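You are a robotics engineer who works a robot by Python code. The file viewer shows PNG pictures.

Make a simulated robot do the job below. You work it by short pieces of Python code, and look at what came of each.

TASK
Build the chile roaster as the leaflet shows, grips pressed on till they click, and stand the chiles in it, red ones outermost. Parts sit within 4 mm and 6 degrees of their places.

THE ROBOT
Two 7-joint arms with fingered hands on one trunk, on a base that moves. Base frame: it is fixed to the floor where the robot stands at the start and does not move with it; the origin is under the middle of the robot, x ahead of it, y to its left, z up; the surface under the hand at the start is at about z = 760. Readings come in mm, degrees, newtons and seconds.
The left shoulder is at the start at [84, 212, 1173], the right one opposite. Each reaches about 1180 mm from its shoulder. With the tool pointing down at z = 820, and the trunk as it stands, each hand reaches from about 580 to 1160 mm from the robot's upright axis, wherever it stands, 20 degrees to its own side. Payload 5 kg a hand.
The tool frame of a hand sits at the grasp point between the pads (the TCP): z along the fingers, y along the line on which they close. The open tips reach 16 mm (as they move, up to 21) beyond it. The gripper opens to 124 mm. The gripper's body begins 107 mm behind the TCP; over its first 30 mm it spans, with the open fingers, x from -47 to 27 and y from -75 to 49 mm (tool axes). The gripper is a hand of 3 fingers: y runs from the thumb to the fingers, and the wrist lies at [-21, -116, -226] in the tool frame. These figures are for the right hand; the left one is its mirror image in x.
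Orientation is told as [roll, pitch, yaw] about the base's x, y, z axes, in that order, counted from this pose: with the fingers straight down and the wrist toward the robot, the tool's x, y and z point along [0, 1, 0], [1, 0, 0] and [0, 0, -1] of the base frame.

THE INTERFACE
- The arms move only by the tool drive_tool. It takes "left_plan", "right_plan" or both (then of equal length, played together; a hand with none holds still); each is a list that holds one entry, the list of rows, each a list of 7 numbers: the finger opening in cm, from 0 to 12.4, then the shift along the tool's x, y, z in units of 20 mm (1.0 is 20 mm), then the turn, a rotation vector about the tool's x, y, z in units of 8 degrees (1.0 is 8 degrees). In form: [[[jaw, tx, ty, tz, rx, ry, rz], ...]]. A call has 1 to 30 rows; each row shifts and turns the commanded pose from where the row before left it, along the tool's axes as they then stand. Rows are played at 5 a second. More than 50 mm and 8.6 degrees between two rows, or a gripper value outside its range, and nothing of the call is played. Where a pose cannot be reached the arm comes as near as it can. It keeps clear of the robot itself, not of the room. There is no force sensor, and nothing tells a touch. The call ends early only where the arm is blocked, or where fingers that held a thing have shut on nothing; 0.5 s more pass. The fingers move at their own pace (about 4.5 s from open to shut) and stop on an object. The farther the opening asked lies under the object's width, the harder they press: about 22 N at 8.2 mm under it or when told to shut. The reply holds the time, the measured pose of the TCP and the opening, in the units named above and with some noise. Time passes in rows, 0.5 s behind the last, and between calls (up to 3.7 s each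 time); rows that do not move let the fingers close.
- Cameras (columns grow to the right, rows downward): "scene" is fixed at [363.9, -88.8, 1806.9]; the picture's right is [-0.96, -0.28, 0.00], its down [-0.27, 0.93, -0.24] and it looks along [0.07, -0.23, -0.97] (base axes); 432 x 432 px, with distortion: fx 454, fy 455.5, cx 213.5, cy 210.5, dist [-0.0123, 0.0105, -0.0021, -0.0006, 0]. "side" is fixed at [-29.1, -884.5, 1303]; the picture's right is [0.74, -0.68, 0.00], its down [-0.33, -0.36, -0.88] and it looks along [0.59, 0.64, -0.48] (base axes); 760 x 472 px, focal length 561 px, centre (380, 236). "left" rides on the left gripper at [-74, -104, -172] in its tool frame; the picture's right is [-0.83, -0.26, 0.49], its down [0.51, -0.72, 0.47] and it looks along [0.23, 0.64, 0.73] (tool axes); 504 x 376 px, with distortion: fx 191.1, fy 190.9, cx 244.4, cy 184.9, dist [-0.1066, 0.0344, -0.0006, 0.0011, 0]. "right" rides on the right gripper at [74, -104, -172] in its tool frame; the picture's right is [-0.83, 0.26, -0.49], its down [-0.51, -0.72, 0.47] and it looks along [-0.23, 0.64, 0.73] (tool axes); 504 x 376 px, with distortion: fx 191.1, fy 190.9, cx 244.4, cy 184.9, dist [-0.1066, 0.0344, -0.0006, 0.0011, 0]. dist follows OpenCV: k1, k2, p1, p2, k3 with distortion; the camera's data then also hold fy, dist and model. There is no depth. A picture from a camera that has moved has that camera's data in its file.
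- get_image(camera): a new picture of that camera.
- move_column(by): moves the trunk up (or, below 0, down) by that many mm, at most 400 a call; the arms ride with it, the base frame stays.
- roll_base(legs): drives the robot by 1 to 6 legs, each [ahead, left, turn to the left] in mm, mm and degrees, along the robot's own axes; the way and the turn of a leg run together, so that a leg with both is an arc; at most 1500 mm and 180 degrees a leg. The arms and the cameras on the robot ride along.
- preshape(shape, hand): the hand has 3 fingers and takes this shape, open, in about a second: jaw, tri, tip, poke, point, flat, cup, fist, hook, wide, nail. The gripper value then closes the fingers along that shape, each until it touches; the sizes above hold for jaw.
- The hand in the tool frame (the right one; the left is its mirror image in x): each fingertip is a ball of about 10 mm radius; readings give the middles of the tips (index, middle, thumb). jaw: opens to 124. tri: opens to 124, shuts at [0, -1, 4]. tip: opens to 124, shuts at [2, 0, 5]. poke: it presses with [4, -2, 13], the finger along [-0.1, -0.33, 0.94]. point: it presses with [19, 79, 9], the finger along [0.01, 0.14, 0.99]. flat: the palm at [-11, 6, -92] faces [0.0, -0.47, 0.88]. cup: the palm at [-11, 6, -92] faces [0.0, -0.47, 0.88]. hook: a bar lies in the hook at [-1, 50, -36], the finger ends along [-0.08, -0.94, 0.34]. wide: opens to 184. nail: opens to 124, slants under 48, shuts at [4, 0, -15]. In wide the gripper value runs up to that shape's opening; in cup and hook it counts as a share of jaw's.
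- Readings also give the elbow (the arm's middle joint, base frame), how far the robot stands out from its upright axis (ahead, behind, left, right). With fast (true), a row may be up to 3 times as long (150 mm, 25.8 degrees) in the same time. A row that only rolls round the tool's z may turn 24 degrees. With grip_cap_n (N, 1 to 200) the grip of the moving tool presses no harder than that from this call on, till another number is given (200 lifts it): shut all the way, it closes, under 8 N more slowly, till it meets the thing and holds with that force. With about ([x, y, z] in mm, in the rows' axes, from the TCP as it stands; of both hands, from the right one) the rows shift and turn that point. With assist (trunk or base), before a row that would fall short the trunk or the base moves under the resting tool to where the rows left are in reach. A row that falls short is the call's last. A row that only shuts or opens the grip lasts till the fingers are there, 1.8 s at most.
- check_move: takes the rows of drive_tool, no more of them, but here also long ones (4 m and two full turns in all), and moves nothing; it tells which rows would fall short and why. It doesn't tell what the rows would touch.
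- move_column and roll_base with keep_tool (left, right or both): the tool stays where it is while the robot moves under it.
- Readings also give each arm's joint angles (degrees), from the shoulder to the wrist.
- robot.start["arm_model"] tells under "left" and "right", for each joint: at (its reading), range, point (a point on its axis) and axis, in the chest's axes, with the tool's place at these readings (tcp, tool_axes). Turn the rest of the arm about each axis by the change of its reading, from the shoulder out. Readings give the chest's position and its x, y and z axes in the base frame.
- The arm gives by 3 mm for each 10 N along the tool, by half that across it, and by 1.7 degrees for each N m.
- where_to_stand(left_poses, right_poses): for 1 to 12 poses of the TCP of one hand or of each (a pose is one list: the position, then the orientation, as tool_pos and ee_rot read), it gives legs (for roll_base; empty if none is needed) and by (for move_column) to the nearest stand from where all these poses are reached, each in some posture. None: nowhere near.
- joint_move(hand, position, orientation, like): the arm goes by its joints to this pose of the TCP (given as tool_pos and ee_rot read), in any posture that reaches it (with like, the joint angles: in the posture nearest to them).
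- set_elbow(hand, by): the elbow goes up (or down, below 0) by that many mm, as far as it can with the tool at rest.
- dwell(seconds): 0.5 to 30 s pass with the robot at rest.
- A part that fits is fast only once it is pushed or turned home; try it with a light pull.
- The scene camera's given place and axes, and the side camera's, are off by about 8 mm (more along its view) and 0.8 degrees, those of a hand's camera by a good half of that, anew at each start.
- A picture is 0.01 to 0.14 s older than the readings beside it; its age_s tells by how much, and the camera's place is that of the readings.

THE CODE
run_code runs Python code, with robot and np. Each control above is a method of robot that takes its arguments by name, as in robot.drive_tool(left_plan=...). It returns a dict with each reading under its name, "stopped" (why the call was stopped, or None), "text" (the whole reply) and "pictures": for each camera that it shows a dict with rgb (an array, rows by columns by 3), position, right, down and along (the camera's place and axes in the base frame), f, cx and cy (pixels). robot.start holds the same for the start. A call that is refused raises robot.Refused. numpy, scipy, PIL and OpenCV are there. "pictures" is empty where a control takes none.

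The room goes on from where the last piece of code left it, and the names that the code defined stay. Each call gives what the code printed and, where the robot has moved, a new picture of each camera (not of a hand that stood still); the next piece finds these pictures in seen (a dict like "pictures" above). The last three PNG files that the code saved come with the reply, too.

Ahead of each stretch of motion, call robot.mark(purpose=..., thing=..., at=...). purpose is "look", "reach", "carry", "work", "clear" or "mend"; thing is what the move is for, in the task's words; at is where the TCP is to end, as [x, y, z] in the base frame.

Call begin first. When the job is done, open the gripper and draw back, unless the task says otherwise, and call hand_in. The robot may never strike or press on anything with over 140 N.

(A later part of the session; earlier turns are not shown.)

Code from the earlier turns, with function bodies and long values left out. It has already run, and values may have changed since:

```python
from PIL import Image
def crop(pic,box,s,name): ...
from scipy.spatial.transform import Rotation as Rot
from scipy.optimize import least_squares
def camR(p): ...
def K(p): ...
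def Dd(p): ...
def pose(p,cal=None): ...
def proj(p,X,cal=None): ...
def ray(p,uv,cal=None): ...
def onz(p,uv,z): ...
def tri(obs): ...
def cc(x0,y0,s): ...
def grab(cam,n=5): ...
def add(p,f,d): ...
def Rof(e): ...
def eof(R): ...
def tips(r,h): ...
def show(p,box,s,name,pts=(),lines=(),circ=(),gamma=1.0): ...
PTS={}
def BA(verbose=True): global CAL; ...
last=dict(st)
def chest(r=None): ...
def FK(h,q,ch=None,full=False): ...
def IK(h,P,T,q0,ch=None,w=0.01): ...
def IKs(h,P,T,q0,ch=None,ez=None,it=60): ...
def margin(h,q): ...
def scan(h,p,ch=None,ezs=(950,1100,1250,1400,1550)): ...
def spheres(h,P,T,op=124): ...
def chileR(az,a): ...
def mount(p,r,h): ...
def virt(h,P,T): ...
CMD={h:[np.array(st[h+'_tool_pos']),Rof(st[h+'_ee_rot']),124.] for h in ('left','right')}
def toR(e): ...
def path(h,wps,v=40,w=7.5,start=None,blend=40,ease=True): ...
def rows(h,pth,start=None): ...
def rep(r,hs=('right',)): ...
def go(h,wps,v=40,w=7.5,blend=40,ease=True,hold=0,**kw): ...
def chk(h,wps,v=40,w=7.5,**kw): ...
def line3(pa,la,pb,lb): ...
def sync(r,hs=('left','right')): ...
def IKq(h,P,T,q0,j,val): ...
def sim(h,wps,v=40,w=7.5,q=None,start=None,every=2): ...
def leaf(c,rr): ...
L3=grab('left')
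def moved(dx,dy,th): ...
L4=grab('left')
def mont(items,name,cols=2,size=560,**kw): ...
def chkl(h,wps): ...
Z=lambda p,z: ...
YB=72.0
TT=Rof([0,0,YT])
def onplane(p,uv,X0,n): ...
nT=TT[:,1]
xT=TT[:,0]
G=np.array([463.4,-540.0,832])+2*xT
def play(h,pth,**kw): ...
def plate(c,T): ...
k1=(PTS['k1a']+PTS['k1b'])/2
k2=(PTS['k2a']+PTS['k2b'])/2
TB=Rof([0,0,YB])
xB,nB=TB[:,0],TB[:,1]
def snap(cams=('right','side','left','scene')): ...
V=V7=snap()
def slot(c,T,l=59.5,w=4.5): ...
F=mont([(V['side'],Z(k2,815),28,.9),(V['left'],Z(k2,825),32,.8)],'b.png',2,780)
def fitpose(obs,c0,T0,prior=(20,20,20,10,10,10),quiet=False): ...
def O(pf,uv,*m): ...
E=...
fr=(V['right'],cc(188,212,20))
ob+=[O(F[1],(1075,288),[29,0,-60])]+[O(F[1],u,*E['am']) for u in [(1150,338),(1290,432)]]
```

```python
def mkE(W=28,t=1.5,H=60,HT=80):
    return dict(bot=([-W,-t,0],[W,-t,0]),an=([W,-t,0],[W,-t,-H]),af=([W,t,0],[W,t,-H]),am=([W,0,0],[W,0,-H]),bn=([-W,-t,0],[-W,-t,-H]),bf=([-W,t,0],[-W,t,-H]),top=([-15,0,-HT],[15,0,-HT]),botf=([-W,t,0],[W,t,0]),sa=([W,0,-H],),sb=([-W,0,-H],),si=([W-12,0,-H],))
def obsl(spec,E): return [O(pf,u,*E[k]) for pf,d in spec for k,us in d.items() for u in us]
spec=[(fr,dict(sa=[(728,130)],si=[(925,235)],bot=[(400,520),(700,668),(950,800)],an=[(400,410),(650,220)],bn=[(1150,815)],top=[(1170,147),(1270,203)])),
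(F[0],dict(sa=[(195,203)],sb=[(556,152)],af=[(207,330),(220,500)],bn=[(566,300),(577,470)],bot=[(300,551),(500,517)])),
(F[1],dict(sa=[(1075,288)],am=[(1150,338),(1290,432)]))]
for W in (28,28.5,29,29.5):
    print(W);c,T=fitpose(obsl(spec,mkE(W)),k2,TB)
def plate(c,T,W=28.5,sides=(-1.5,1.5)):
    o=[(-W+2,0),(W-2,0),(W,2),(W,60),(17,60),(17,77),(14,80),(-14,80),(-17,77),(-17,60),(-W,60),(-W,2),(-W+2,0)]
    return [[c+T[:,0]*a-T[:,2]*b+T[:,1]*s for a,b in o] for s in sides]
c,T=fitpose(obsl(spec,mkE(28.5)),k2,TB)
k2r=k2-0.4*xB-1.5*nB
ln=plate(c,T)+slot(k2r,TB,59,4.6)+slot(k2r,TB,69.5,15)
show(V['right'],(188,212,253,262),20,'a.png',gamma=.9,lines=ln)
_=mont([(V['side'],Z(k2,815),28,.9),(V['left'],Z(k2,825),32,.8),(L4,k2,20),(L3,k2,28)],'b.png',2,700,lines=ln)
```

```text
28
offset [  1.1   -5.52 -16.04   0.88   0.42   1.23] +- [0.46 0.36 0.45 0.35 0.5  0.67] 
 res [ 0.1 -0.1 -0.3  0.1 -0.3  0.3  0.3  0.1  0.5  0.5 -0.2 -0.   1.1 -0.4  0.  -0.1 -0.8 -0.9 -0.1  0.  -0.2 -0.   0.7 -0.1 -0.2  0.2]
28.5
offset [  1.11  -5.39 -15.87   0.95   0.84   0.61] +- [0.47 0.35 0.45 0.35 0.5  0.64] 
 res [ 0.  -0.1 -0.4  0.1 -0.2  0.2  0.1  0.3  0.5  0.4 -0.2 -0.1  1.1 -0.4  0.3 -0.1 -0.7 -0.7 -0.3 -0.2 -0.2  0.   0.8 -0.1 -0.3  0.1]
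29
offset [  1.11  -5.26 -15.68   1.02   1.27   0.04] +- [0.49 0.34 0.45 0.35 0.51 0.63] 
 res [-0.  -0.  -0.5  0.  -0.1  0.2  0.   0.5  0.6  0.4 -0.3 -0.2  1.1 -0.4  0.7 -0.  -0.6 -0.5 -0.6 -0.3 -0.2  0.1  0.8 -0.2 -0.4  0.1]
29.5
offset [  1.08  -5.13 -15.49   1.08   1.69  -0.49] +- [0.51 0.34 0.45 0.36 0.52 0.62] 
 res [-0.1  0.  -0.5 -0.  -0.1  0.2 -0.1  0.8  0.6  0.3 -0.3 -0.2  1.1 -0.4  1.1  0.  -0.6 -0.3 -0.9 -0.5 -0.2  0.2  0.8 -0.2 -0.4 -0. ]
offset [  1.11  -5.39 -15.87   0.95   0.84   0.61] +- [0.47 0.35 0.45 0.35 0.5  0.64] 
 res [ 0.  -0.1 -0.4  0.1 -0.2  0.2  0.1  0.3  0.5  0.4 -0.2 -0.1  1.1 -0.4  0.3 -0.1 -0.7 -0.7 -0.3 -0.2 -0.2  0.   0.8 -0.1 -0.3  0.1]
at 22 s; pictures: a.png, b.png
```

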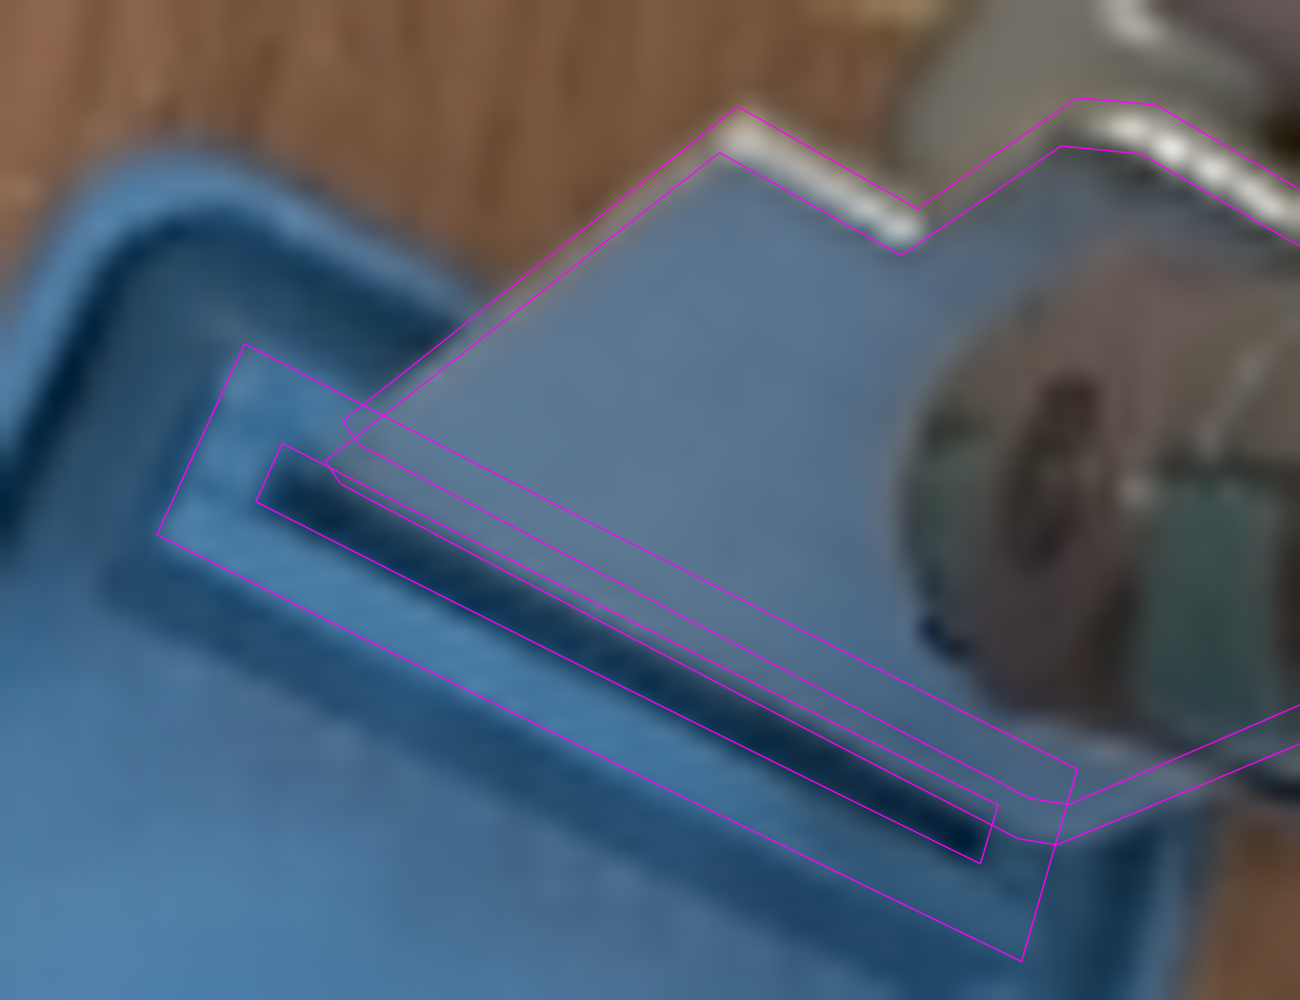

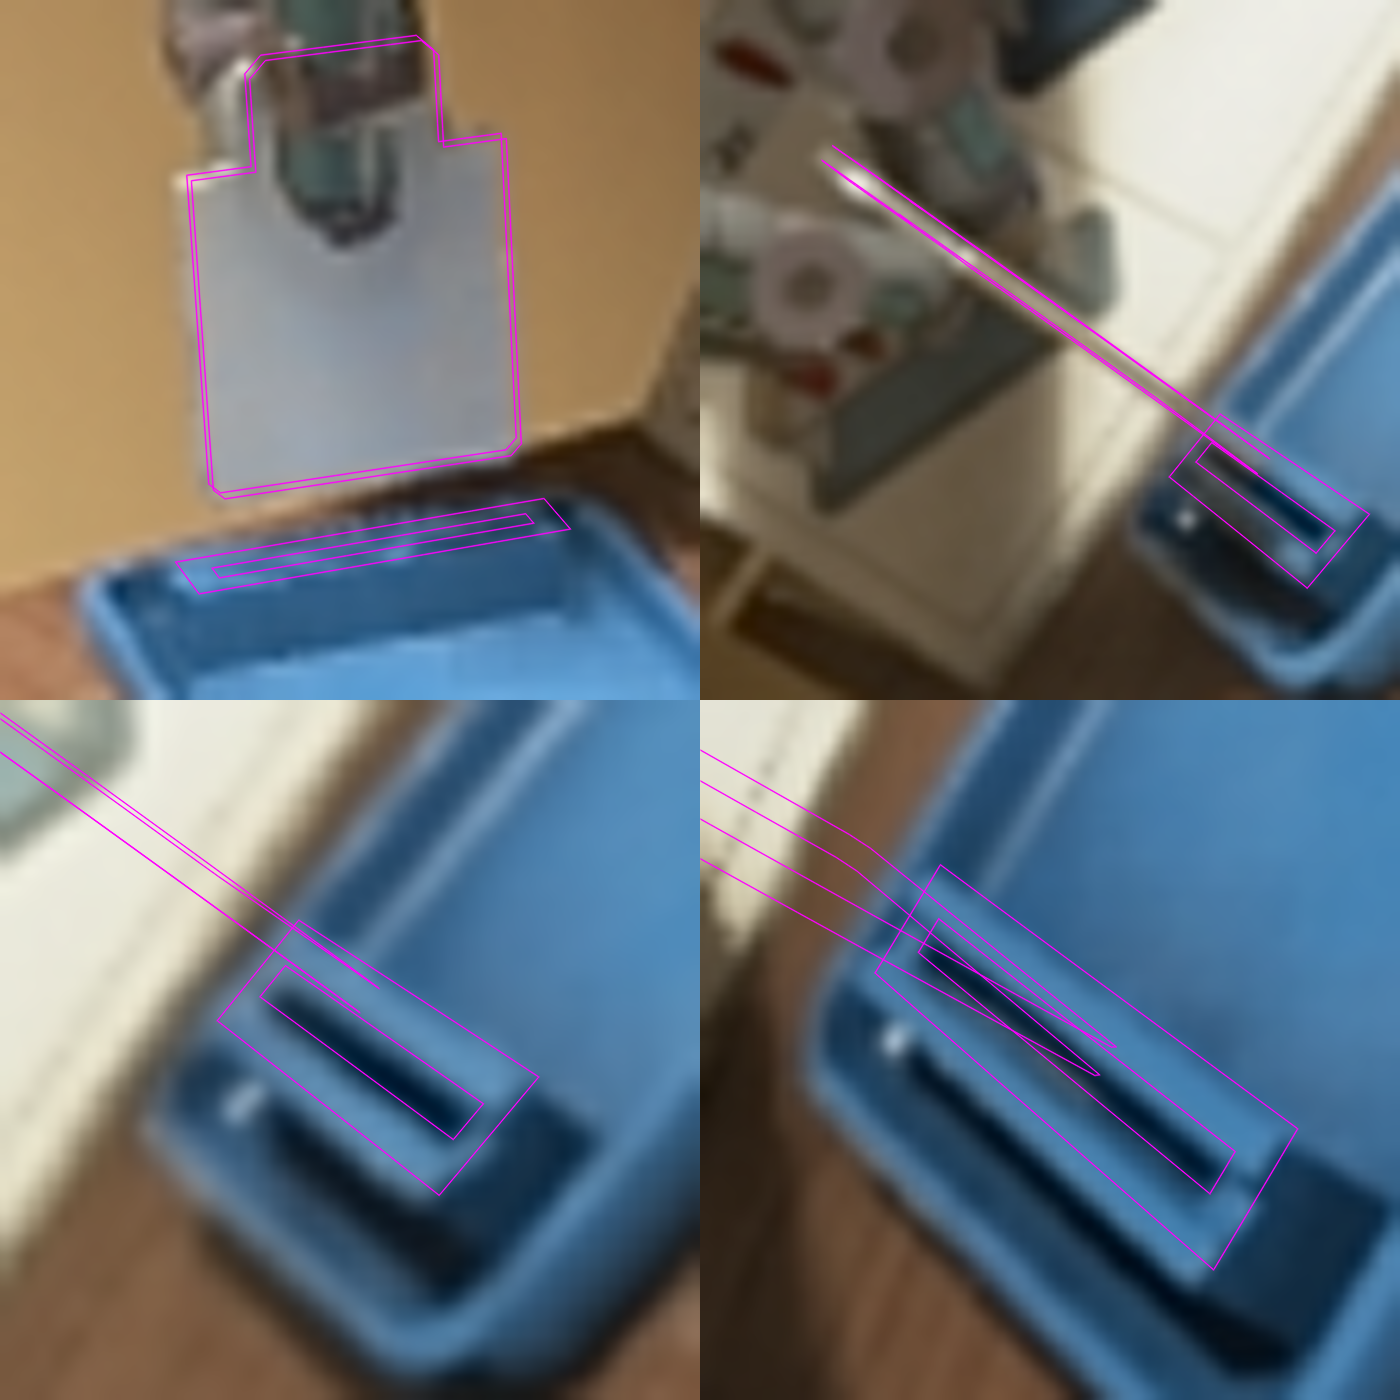

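```python
def aim(c,T,ct,Tt):
    dR=Tt@T.T;return ct+dR@(CMD['right'][0]-c),dR@CMD['right'][1]
Pn,Tn=aim(c,T,k2r+[0,0,2.0],TB);print(Pn,eof(Tn))
r=go('right',[(Pn+[0,0,5],Tn,0),(Pn,None,0)],v=4)
V=V8=snap()
ct=k2r+[0,0,2.0]
ln=plate(ct,TB)+slot(k2r,TB,59,4.6)+slot(k2r,TB,69.5,15)
a=show(V['right'],(188,212,253,262),12,None,gamma=.9,lines=ln);b=show(V['right'],(188,212,253,262),12,None,gamma=.9);Image.fromarray(np.hstack([b,a])).save('a.png')
F=mont([(V['side'],Z(k2,805),28,.9),(V['left'],Z(k2,805),24,.8)],'b.png',2,700)
_=mont([(V['side'],Z(k2,805),28,.9),(V['left'],Z(k2,805),24,.8)],'c.png',2,700,lines=ln)
```

```text
[621.49  94.12 846.19] [-0.84 -0.95 72.61]
t 22.9 stopped: None chest [-3.7, -57.3, 1293.9]
right [620.5, 93.1, 845.7] [-0.6, -1.0, 72.4] open 0.0 q [-50.7, 145.2, 38.5, 108.0, 46.2, -13.3, 56.0] elb [552.3, -344.9, 1373.9] tips [[8.0, 6.7, 4.1], [-14.6, 8.0, 3.5], [0.5, -8.9, 3.2]] | err [-0.99 -1.02 -0.49]
at 23 s; pictures: scene, right, side, a.png, b.png, c.png
```

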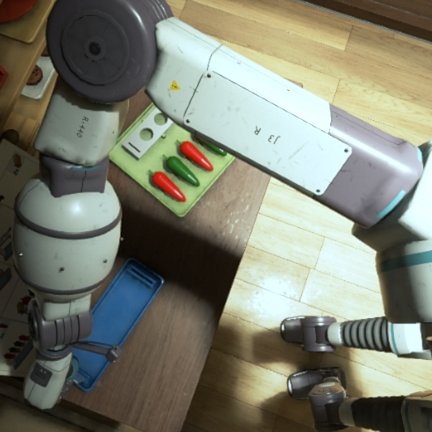

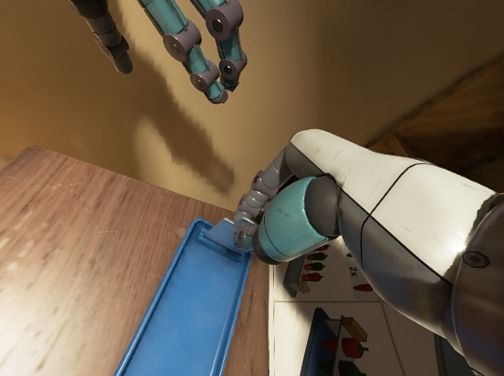

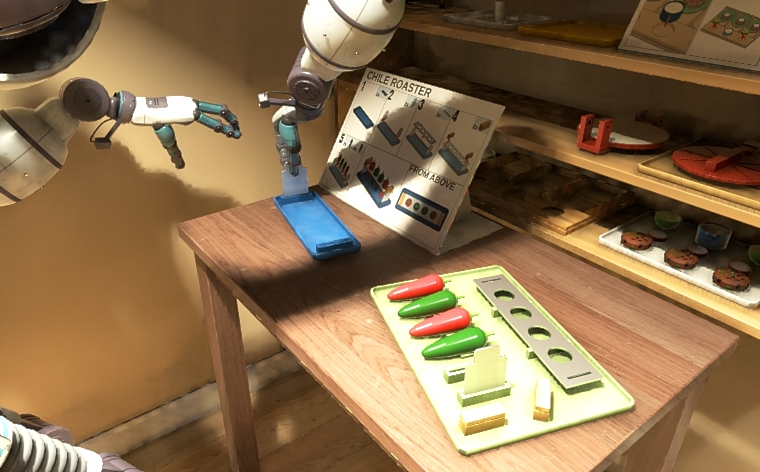

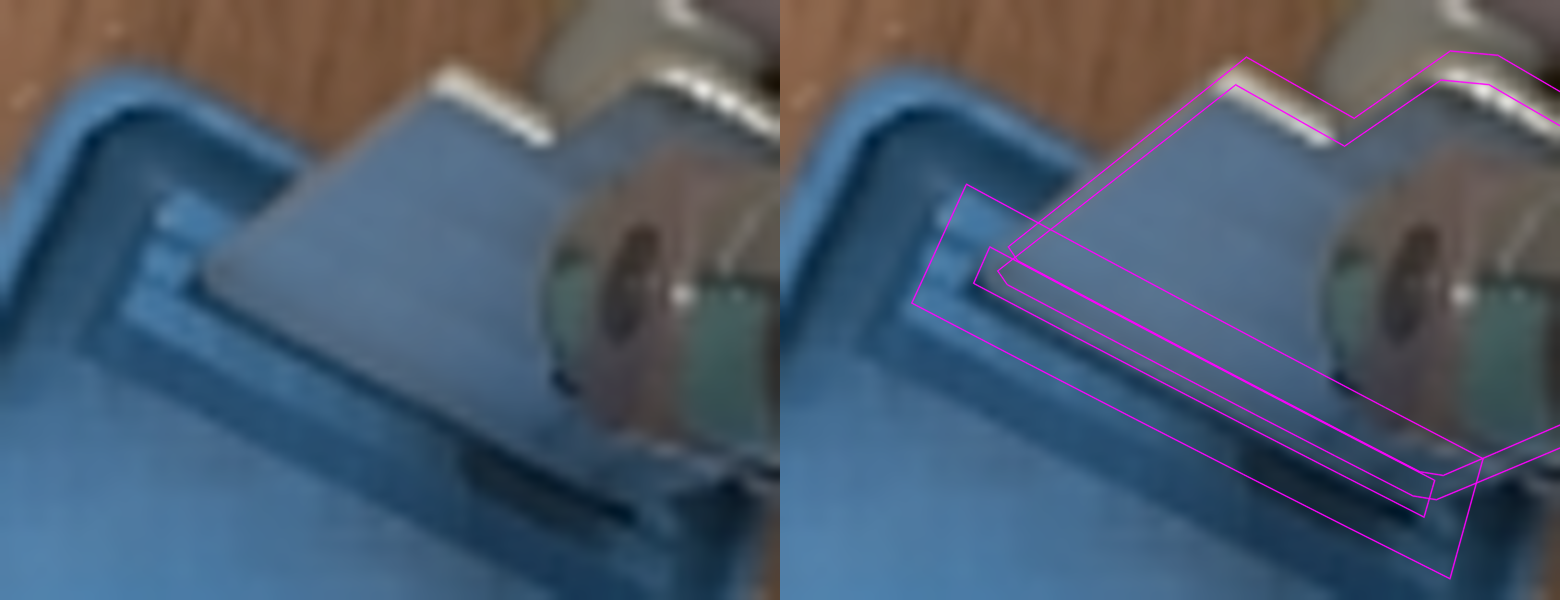

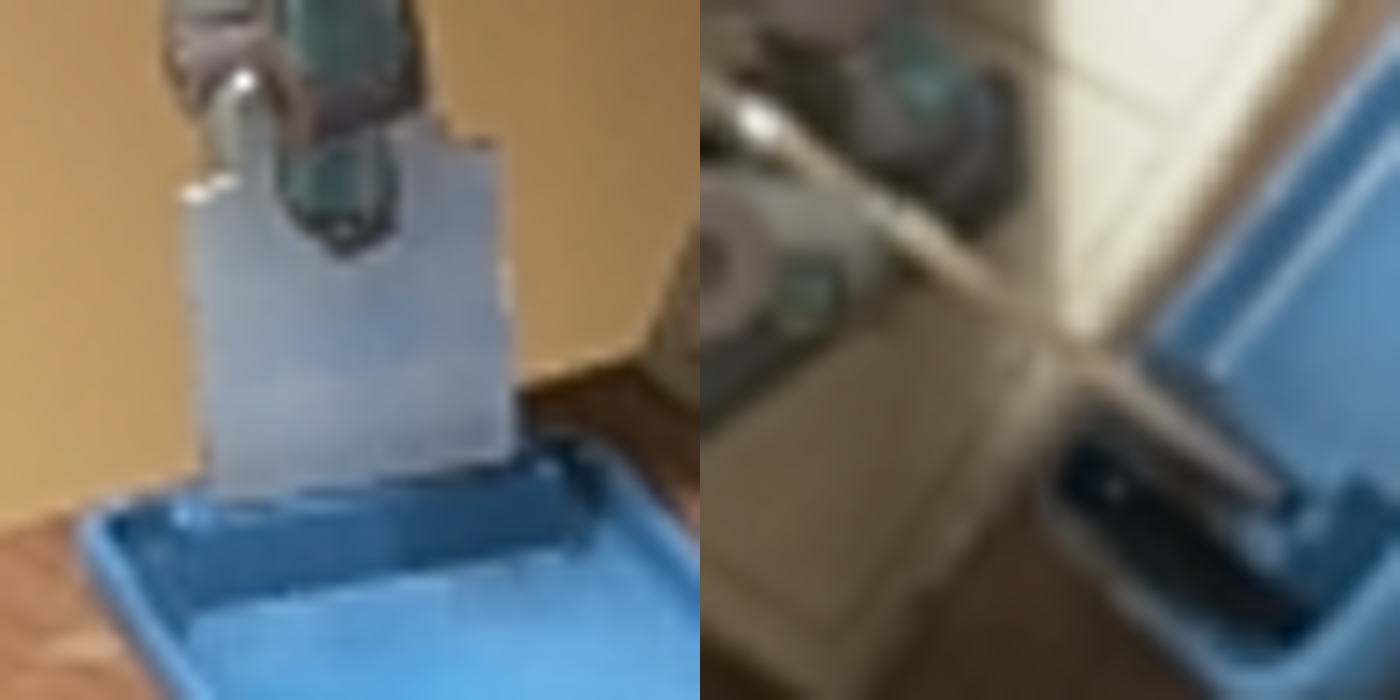

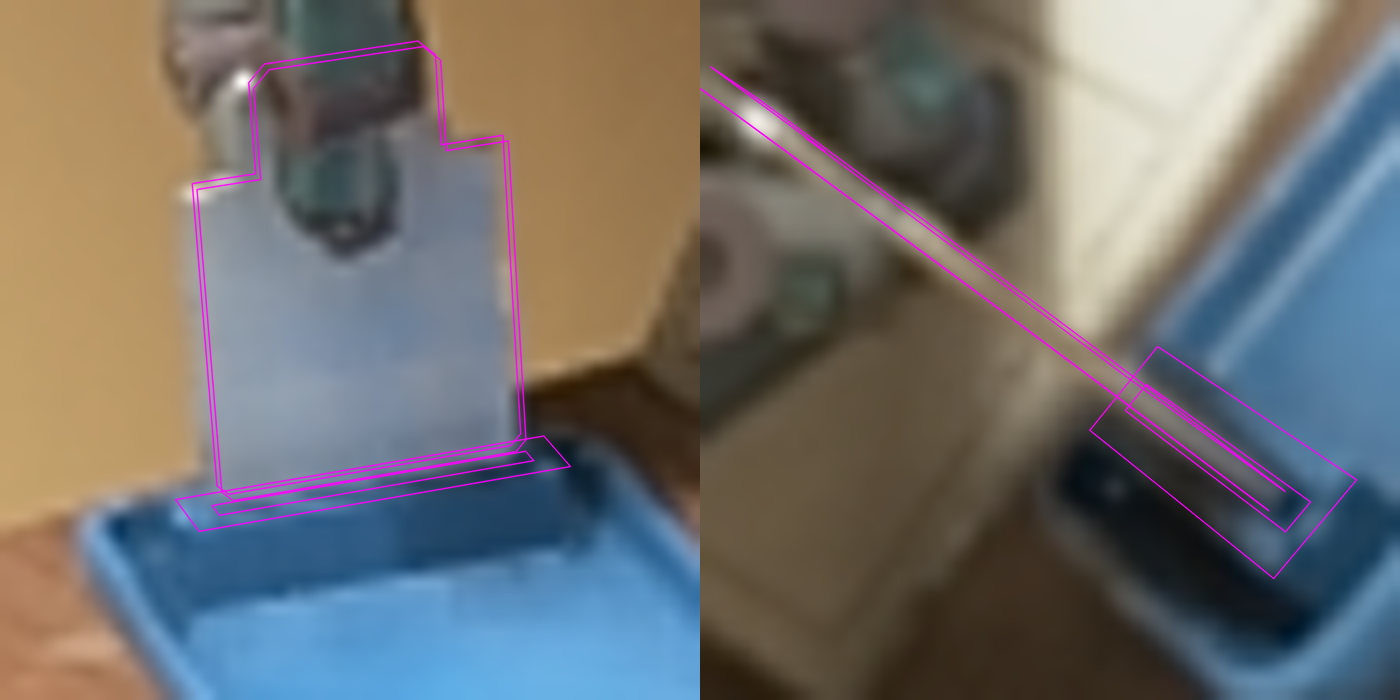

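```python
P0=CMD['right'][0]-0.8*xB+0.2*nB
r=go('right',[(P0+[0,0,-.3],None,0),(P0+[0,0,-18],None,0)],v=[1,3],hold=1)
V=V9=snap()
ct=k2r+[0,0,-16]
ln=plate(ct,TB)+slot(k2r,TB,59,4.6)+slot(k2r,TB,69.5,15)
a=show(V['right'],(188,212,253,262),12,None,gamma=.9,lines=ln);b=show(V['right'],(188,212,253,262),12,None,gamma=.9);Image.fromarray(np.hstack([b,a])).save('a.png')
_=mont([(V['side'],Z(k2,805),28,.9),(V['left'],Z(k2,805),28,.8)],'c.png',2,700,lines=ln)
```

```text
t 24.8 stopped: None chest [-4.2, -57.3, 1294.0]
right [622.0, 94.2, 829.6] [-1.0, -1.2, 72.6] open 0.0 q [-53.7, 144.6, 40.4, 106.9, 43.9, -14.2, 56.1] elb [551.0, -347.1, 1352.5] tips [[8.0, 6.7, 4.1], [-14.6, 8.0, 3.5], [0.5, -8.9, 3.2]] | err [-0.31  0.13  1.41]
at 25 s; pictures: scene, right, side, a.png, c.png
```

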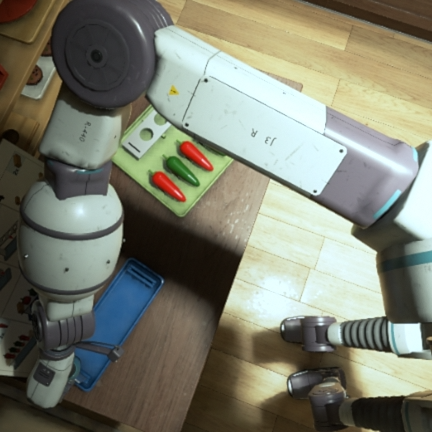

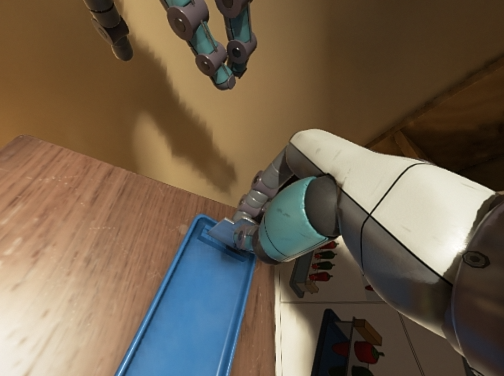

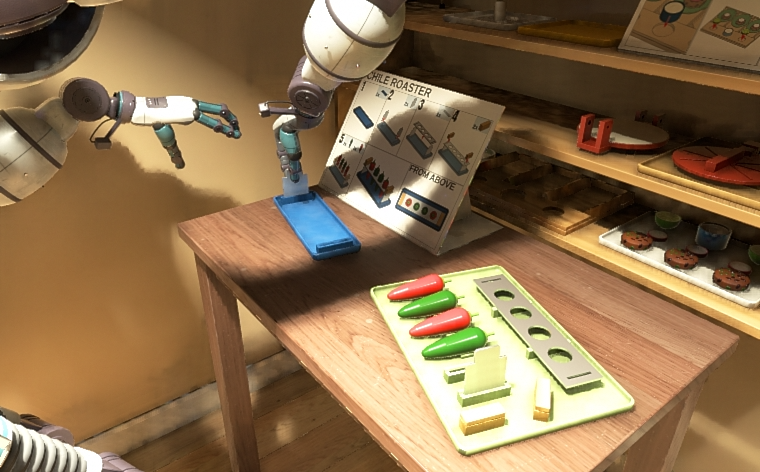

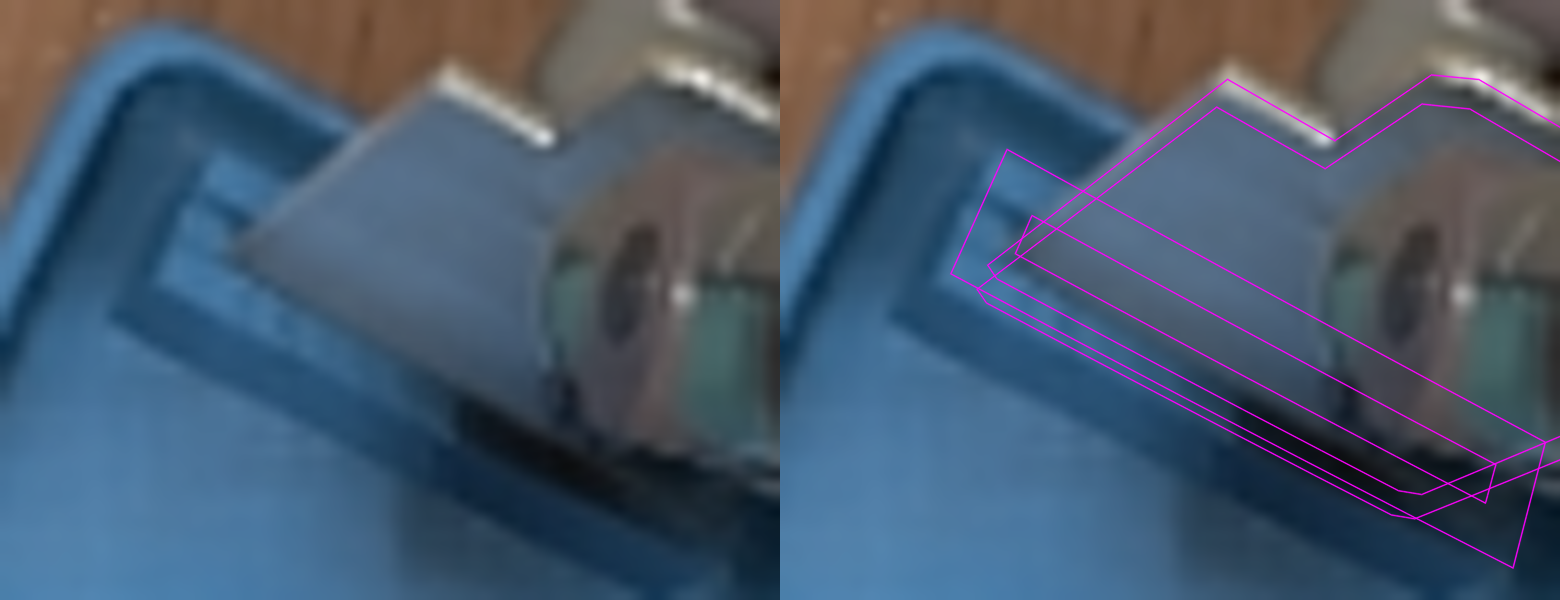

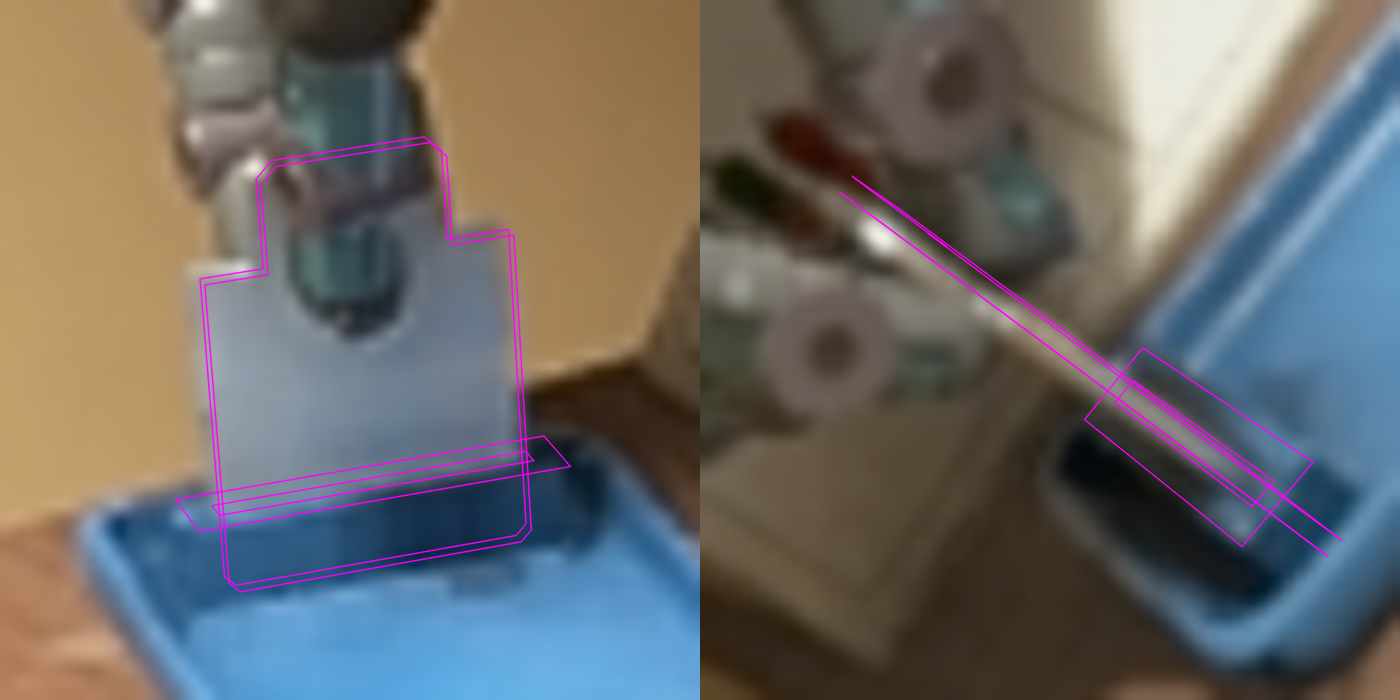

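```python
P0=CMD['right'][0].copy();T0=CMD['right'][1]
robot.mark(purpose='clear',thing='end plate of the chile roaster',at=[float(x) for x in Z(P0,880)])
P1=P0+[0,0,1]-0.8*nB
pth=[(P1,T0,0),(P1,T0,14)]+path('right',[(Z(P1,880),None,14)],v=18,start=(P1,T0,14))
r=play('right',pth)
V10=snap()
G=np.array([446.9,-575.6,832])-4.4*nT+2*xT
robot.mark(purpose='reach',thing='end plate of the chile roaster',at=[float(x) for x in G])
r=go('right',[(Z(G+60*nT,895),TT,14),(Z(G+6*nT,872),None,14)],v=[44,25])
V=V11=snap()
ln=plate(ct,TB)+slot(k2r,TB,59,4.6)
T5=TT@Rot.from_rotvec([np.radians(5),0,0]).as_matrix()
ln+=plate(np.array([446.9,-575.6,823.4])+60*T5[:,2],T5)
_=mont([(V10['right'],Z(k2,805),36,.9),(V['left'],Z(k2,805),28,.8),(V['right'],Z(G,805),40,.9),(V['side'],Z(G,805),40,.9)],'c.png',2,700,lines=ln)
```

```text
t 27.3 stopped: None chest [-4.4, -56.4, 1294.1]
right [621.6, 92.9, 880.0] [-1.0, -1.2, 72.6] open 14.7 q [-46.2, 145.7, 36.6, 109.7, 49.6, -12.6, 55.0] elb [540.3, -348.8, 1404.9] tips [[9.2, 16.5, 5.1], [-16.6, 16.2, 5.6], [0.8, -18.2, 3.1]] | err [-0.46 -0.4   0.  ]
t 31.3 stopped: None chest [-4.7, -58.5, 1295.7]
right [445.7, -573.4, 870.7] [-0.2, -0.2, 65.9] open 14.7 q [14.5, 122.8, -67.6, 111.2, 35.2, 37.7, 26.0] elb [281.6, -627.8, 1514.0] tips [[9.2, 16.5, 5.1], [-16.3, 17.0, 5.3], [0.8, -18.2, 3.1]] | err [-0.04 -0.08 -1.3 ]
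at 31 s; pictures: scene, right, side, c.png
```

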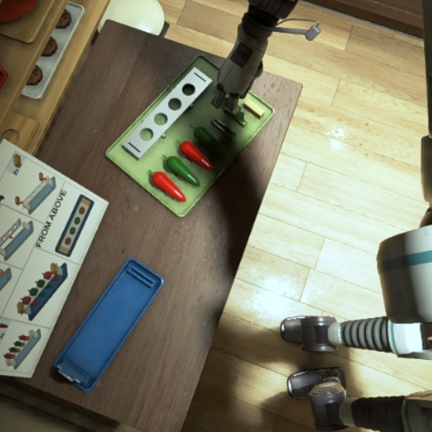

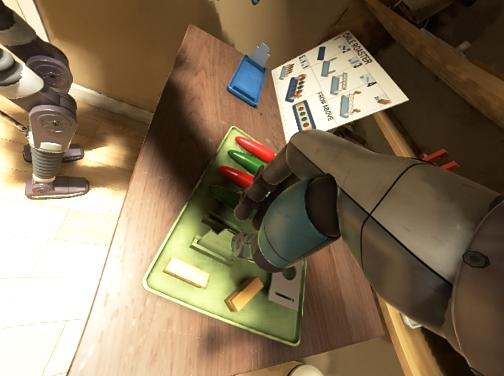

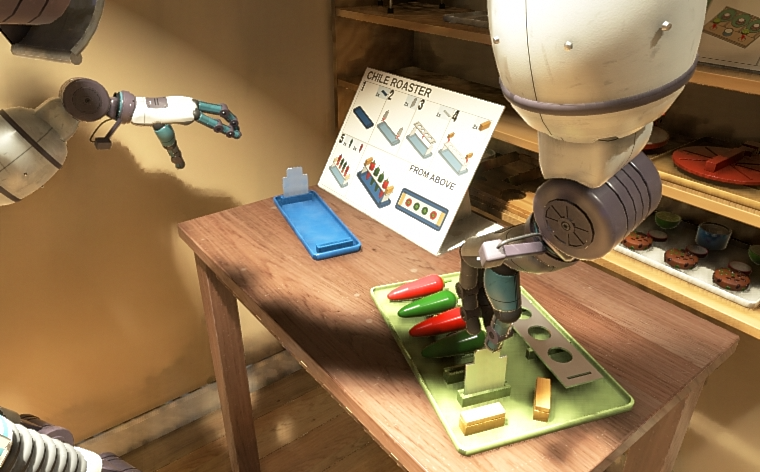

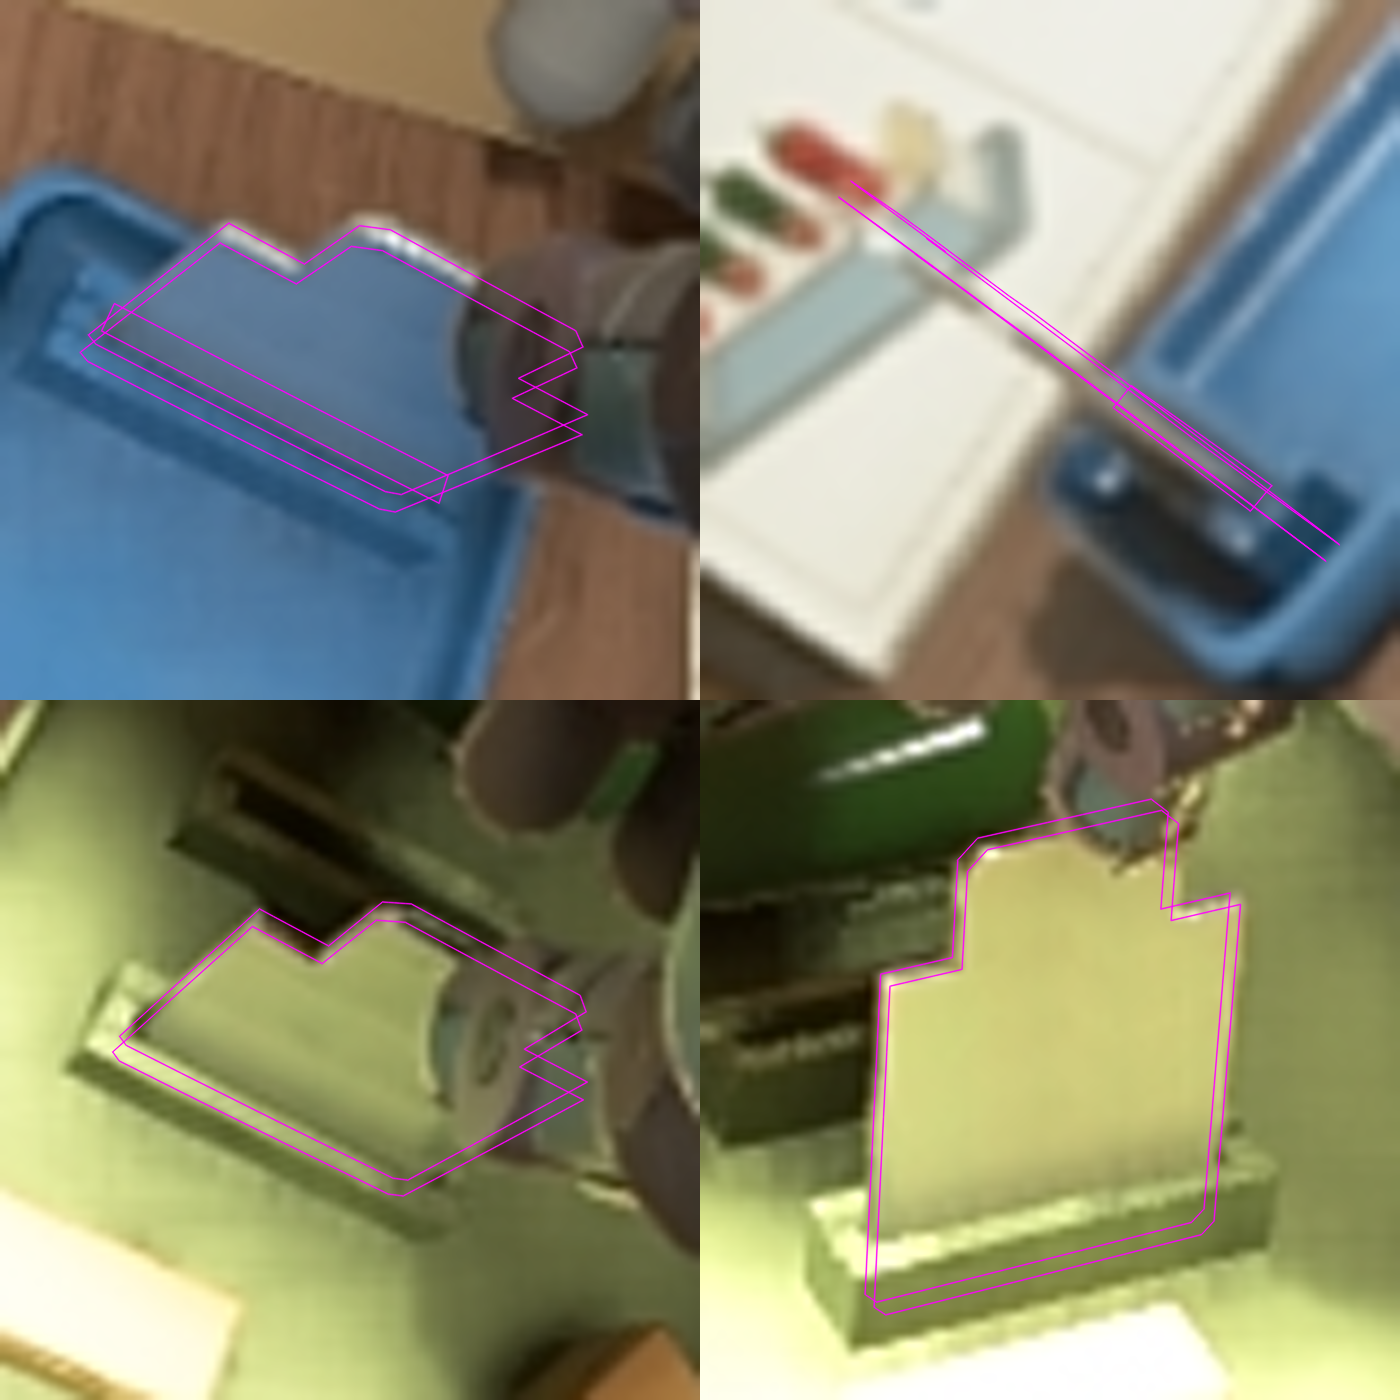

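```python
G=G+1.5*nT
pth=path('right',[(G+4*nT,None,14)],v=11)
pth+=[(G+2.5*nT,TT,0),(G+1*nT,TT,0),(G,TT,0),(G,TT,0),(G,TT,0)]
r=play('right',pth)
V12=snap(('right','side'))
assert r['stopped'] is None and abs(r['right_tool_pos'][2]-832)<2.5
robot.mark(purpose='carry',thing='end plate of the chile roaster',at=[float(x) for x in Z(k1+1.5*xB,830)])
H1=Z(k1+1.5*xB+2*nB,854)
r=go('right',[(Z(G,852),None,0),(Z(G+4*nT,905),None,0),(Z(H1-25*nB,892),T0,0),(H1,None,0)],v=[8,25,42,16])
V=V13=snap()
ln=plate(k1+[0,0,9],TB)+slot(k1,TB,59,4.6)+slot(k1,TB,69.5,15)
show(V['right'],(188,212,253,262),20,'a.png',gamma=.9)
F=mont([(V['side'],Z(k1,810),32,.9),(V['left'],Z(k1,810),45,.8)],'b.png',2,780)
_=mont([(V['right'],Z(k1,810),36,.9),(V['side'],Z(k1,810),32,.9),(V['left'],Z(k1,810),45,.8),(V['scene'],Z(k1,810),30,.8)],'c.png',2,650,lines=ln)
```

```text
t 33.6 stopped: None chest [-4.4, -58.6, 1295.7]
right [444.2, -577.4, 831.6] [-0.2, 0.0, 66.0] open 0.1 q [13.8, 117.9, -67.1, 108.4, 34.6, 35.8, 24.8] elb [285.0, -641.4, 1476.1] tips [[7.5, 6.0, 5.2], [-14.9, 8.0, 4.5], [-0.4, -10.4, 3.5]] | err [ 0.32  0.02 -0.4 ]
t 37.9 stopped: None chest [-5.1, -58.0, 1294.7]
right [545.9, -138.8, 854.9] [-0.9, -1.3, 72.3] open 0.2 q [-32.9, 118.8, 15.4, 125.8, 40.5, -9.6, 41.2] elb [438.8, -559.0, 1393.8] tips [[10.5, 7.0, 4.6], [-15.6, 7.0, 4.0], [1.3, -10.1, 3.5]] | err [0.49 0.1  0.9 ]
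at 38 s; pictures: scene, right, side, a.png, b.png, c.png
```

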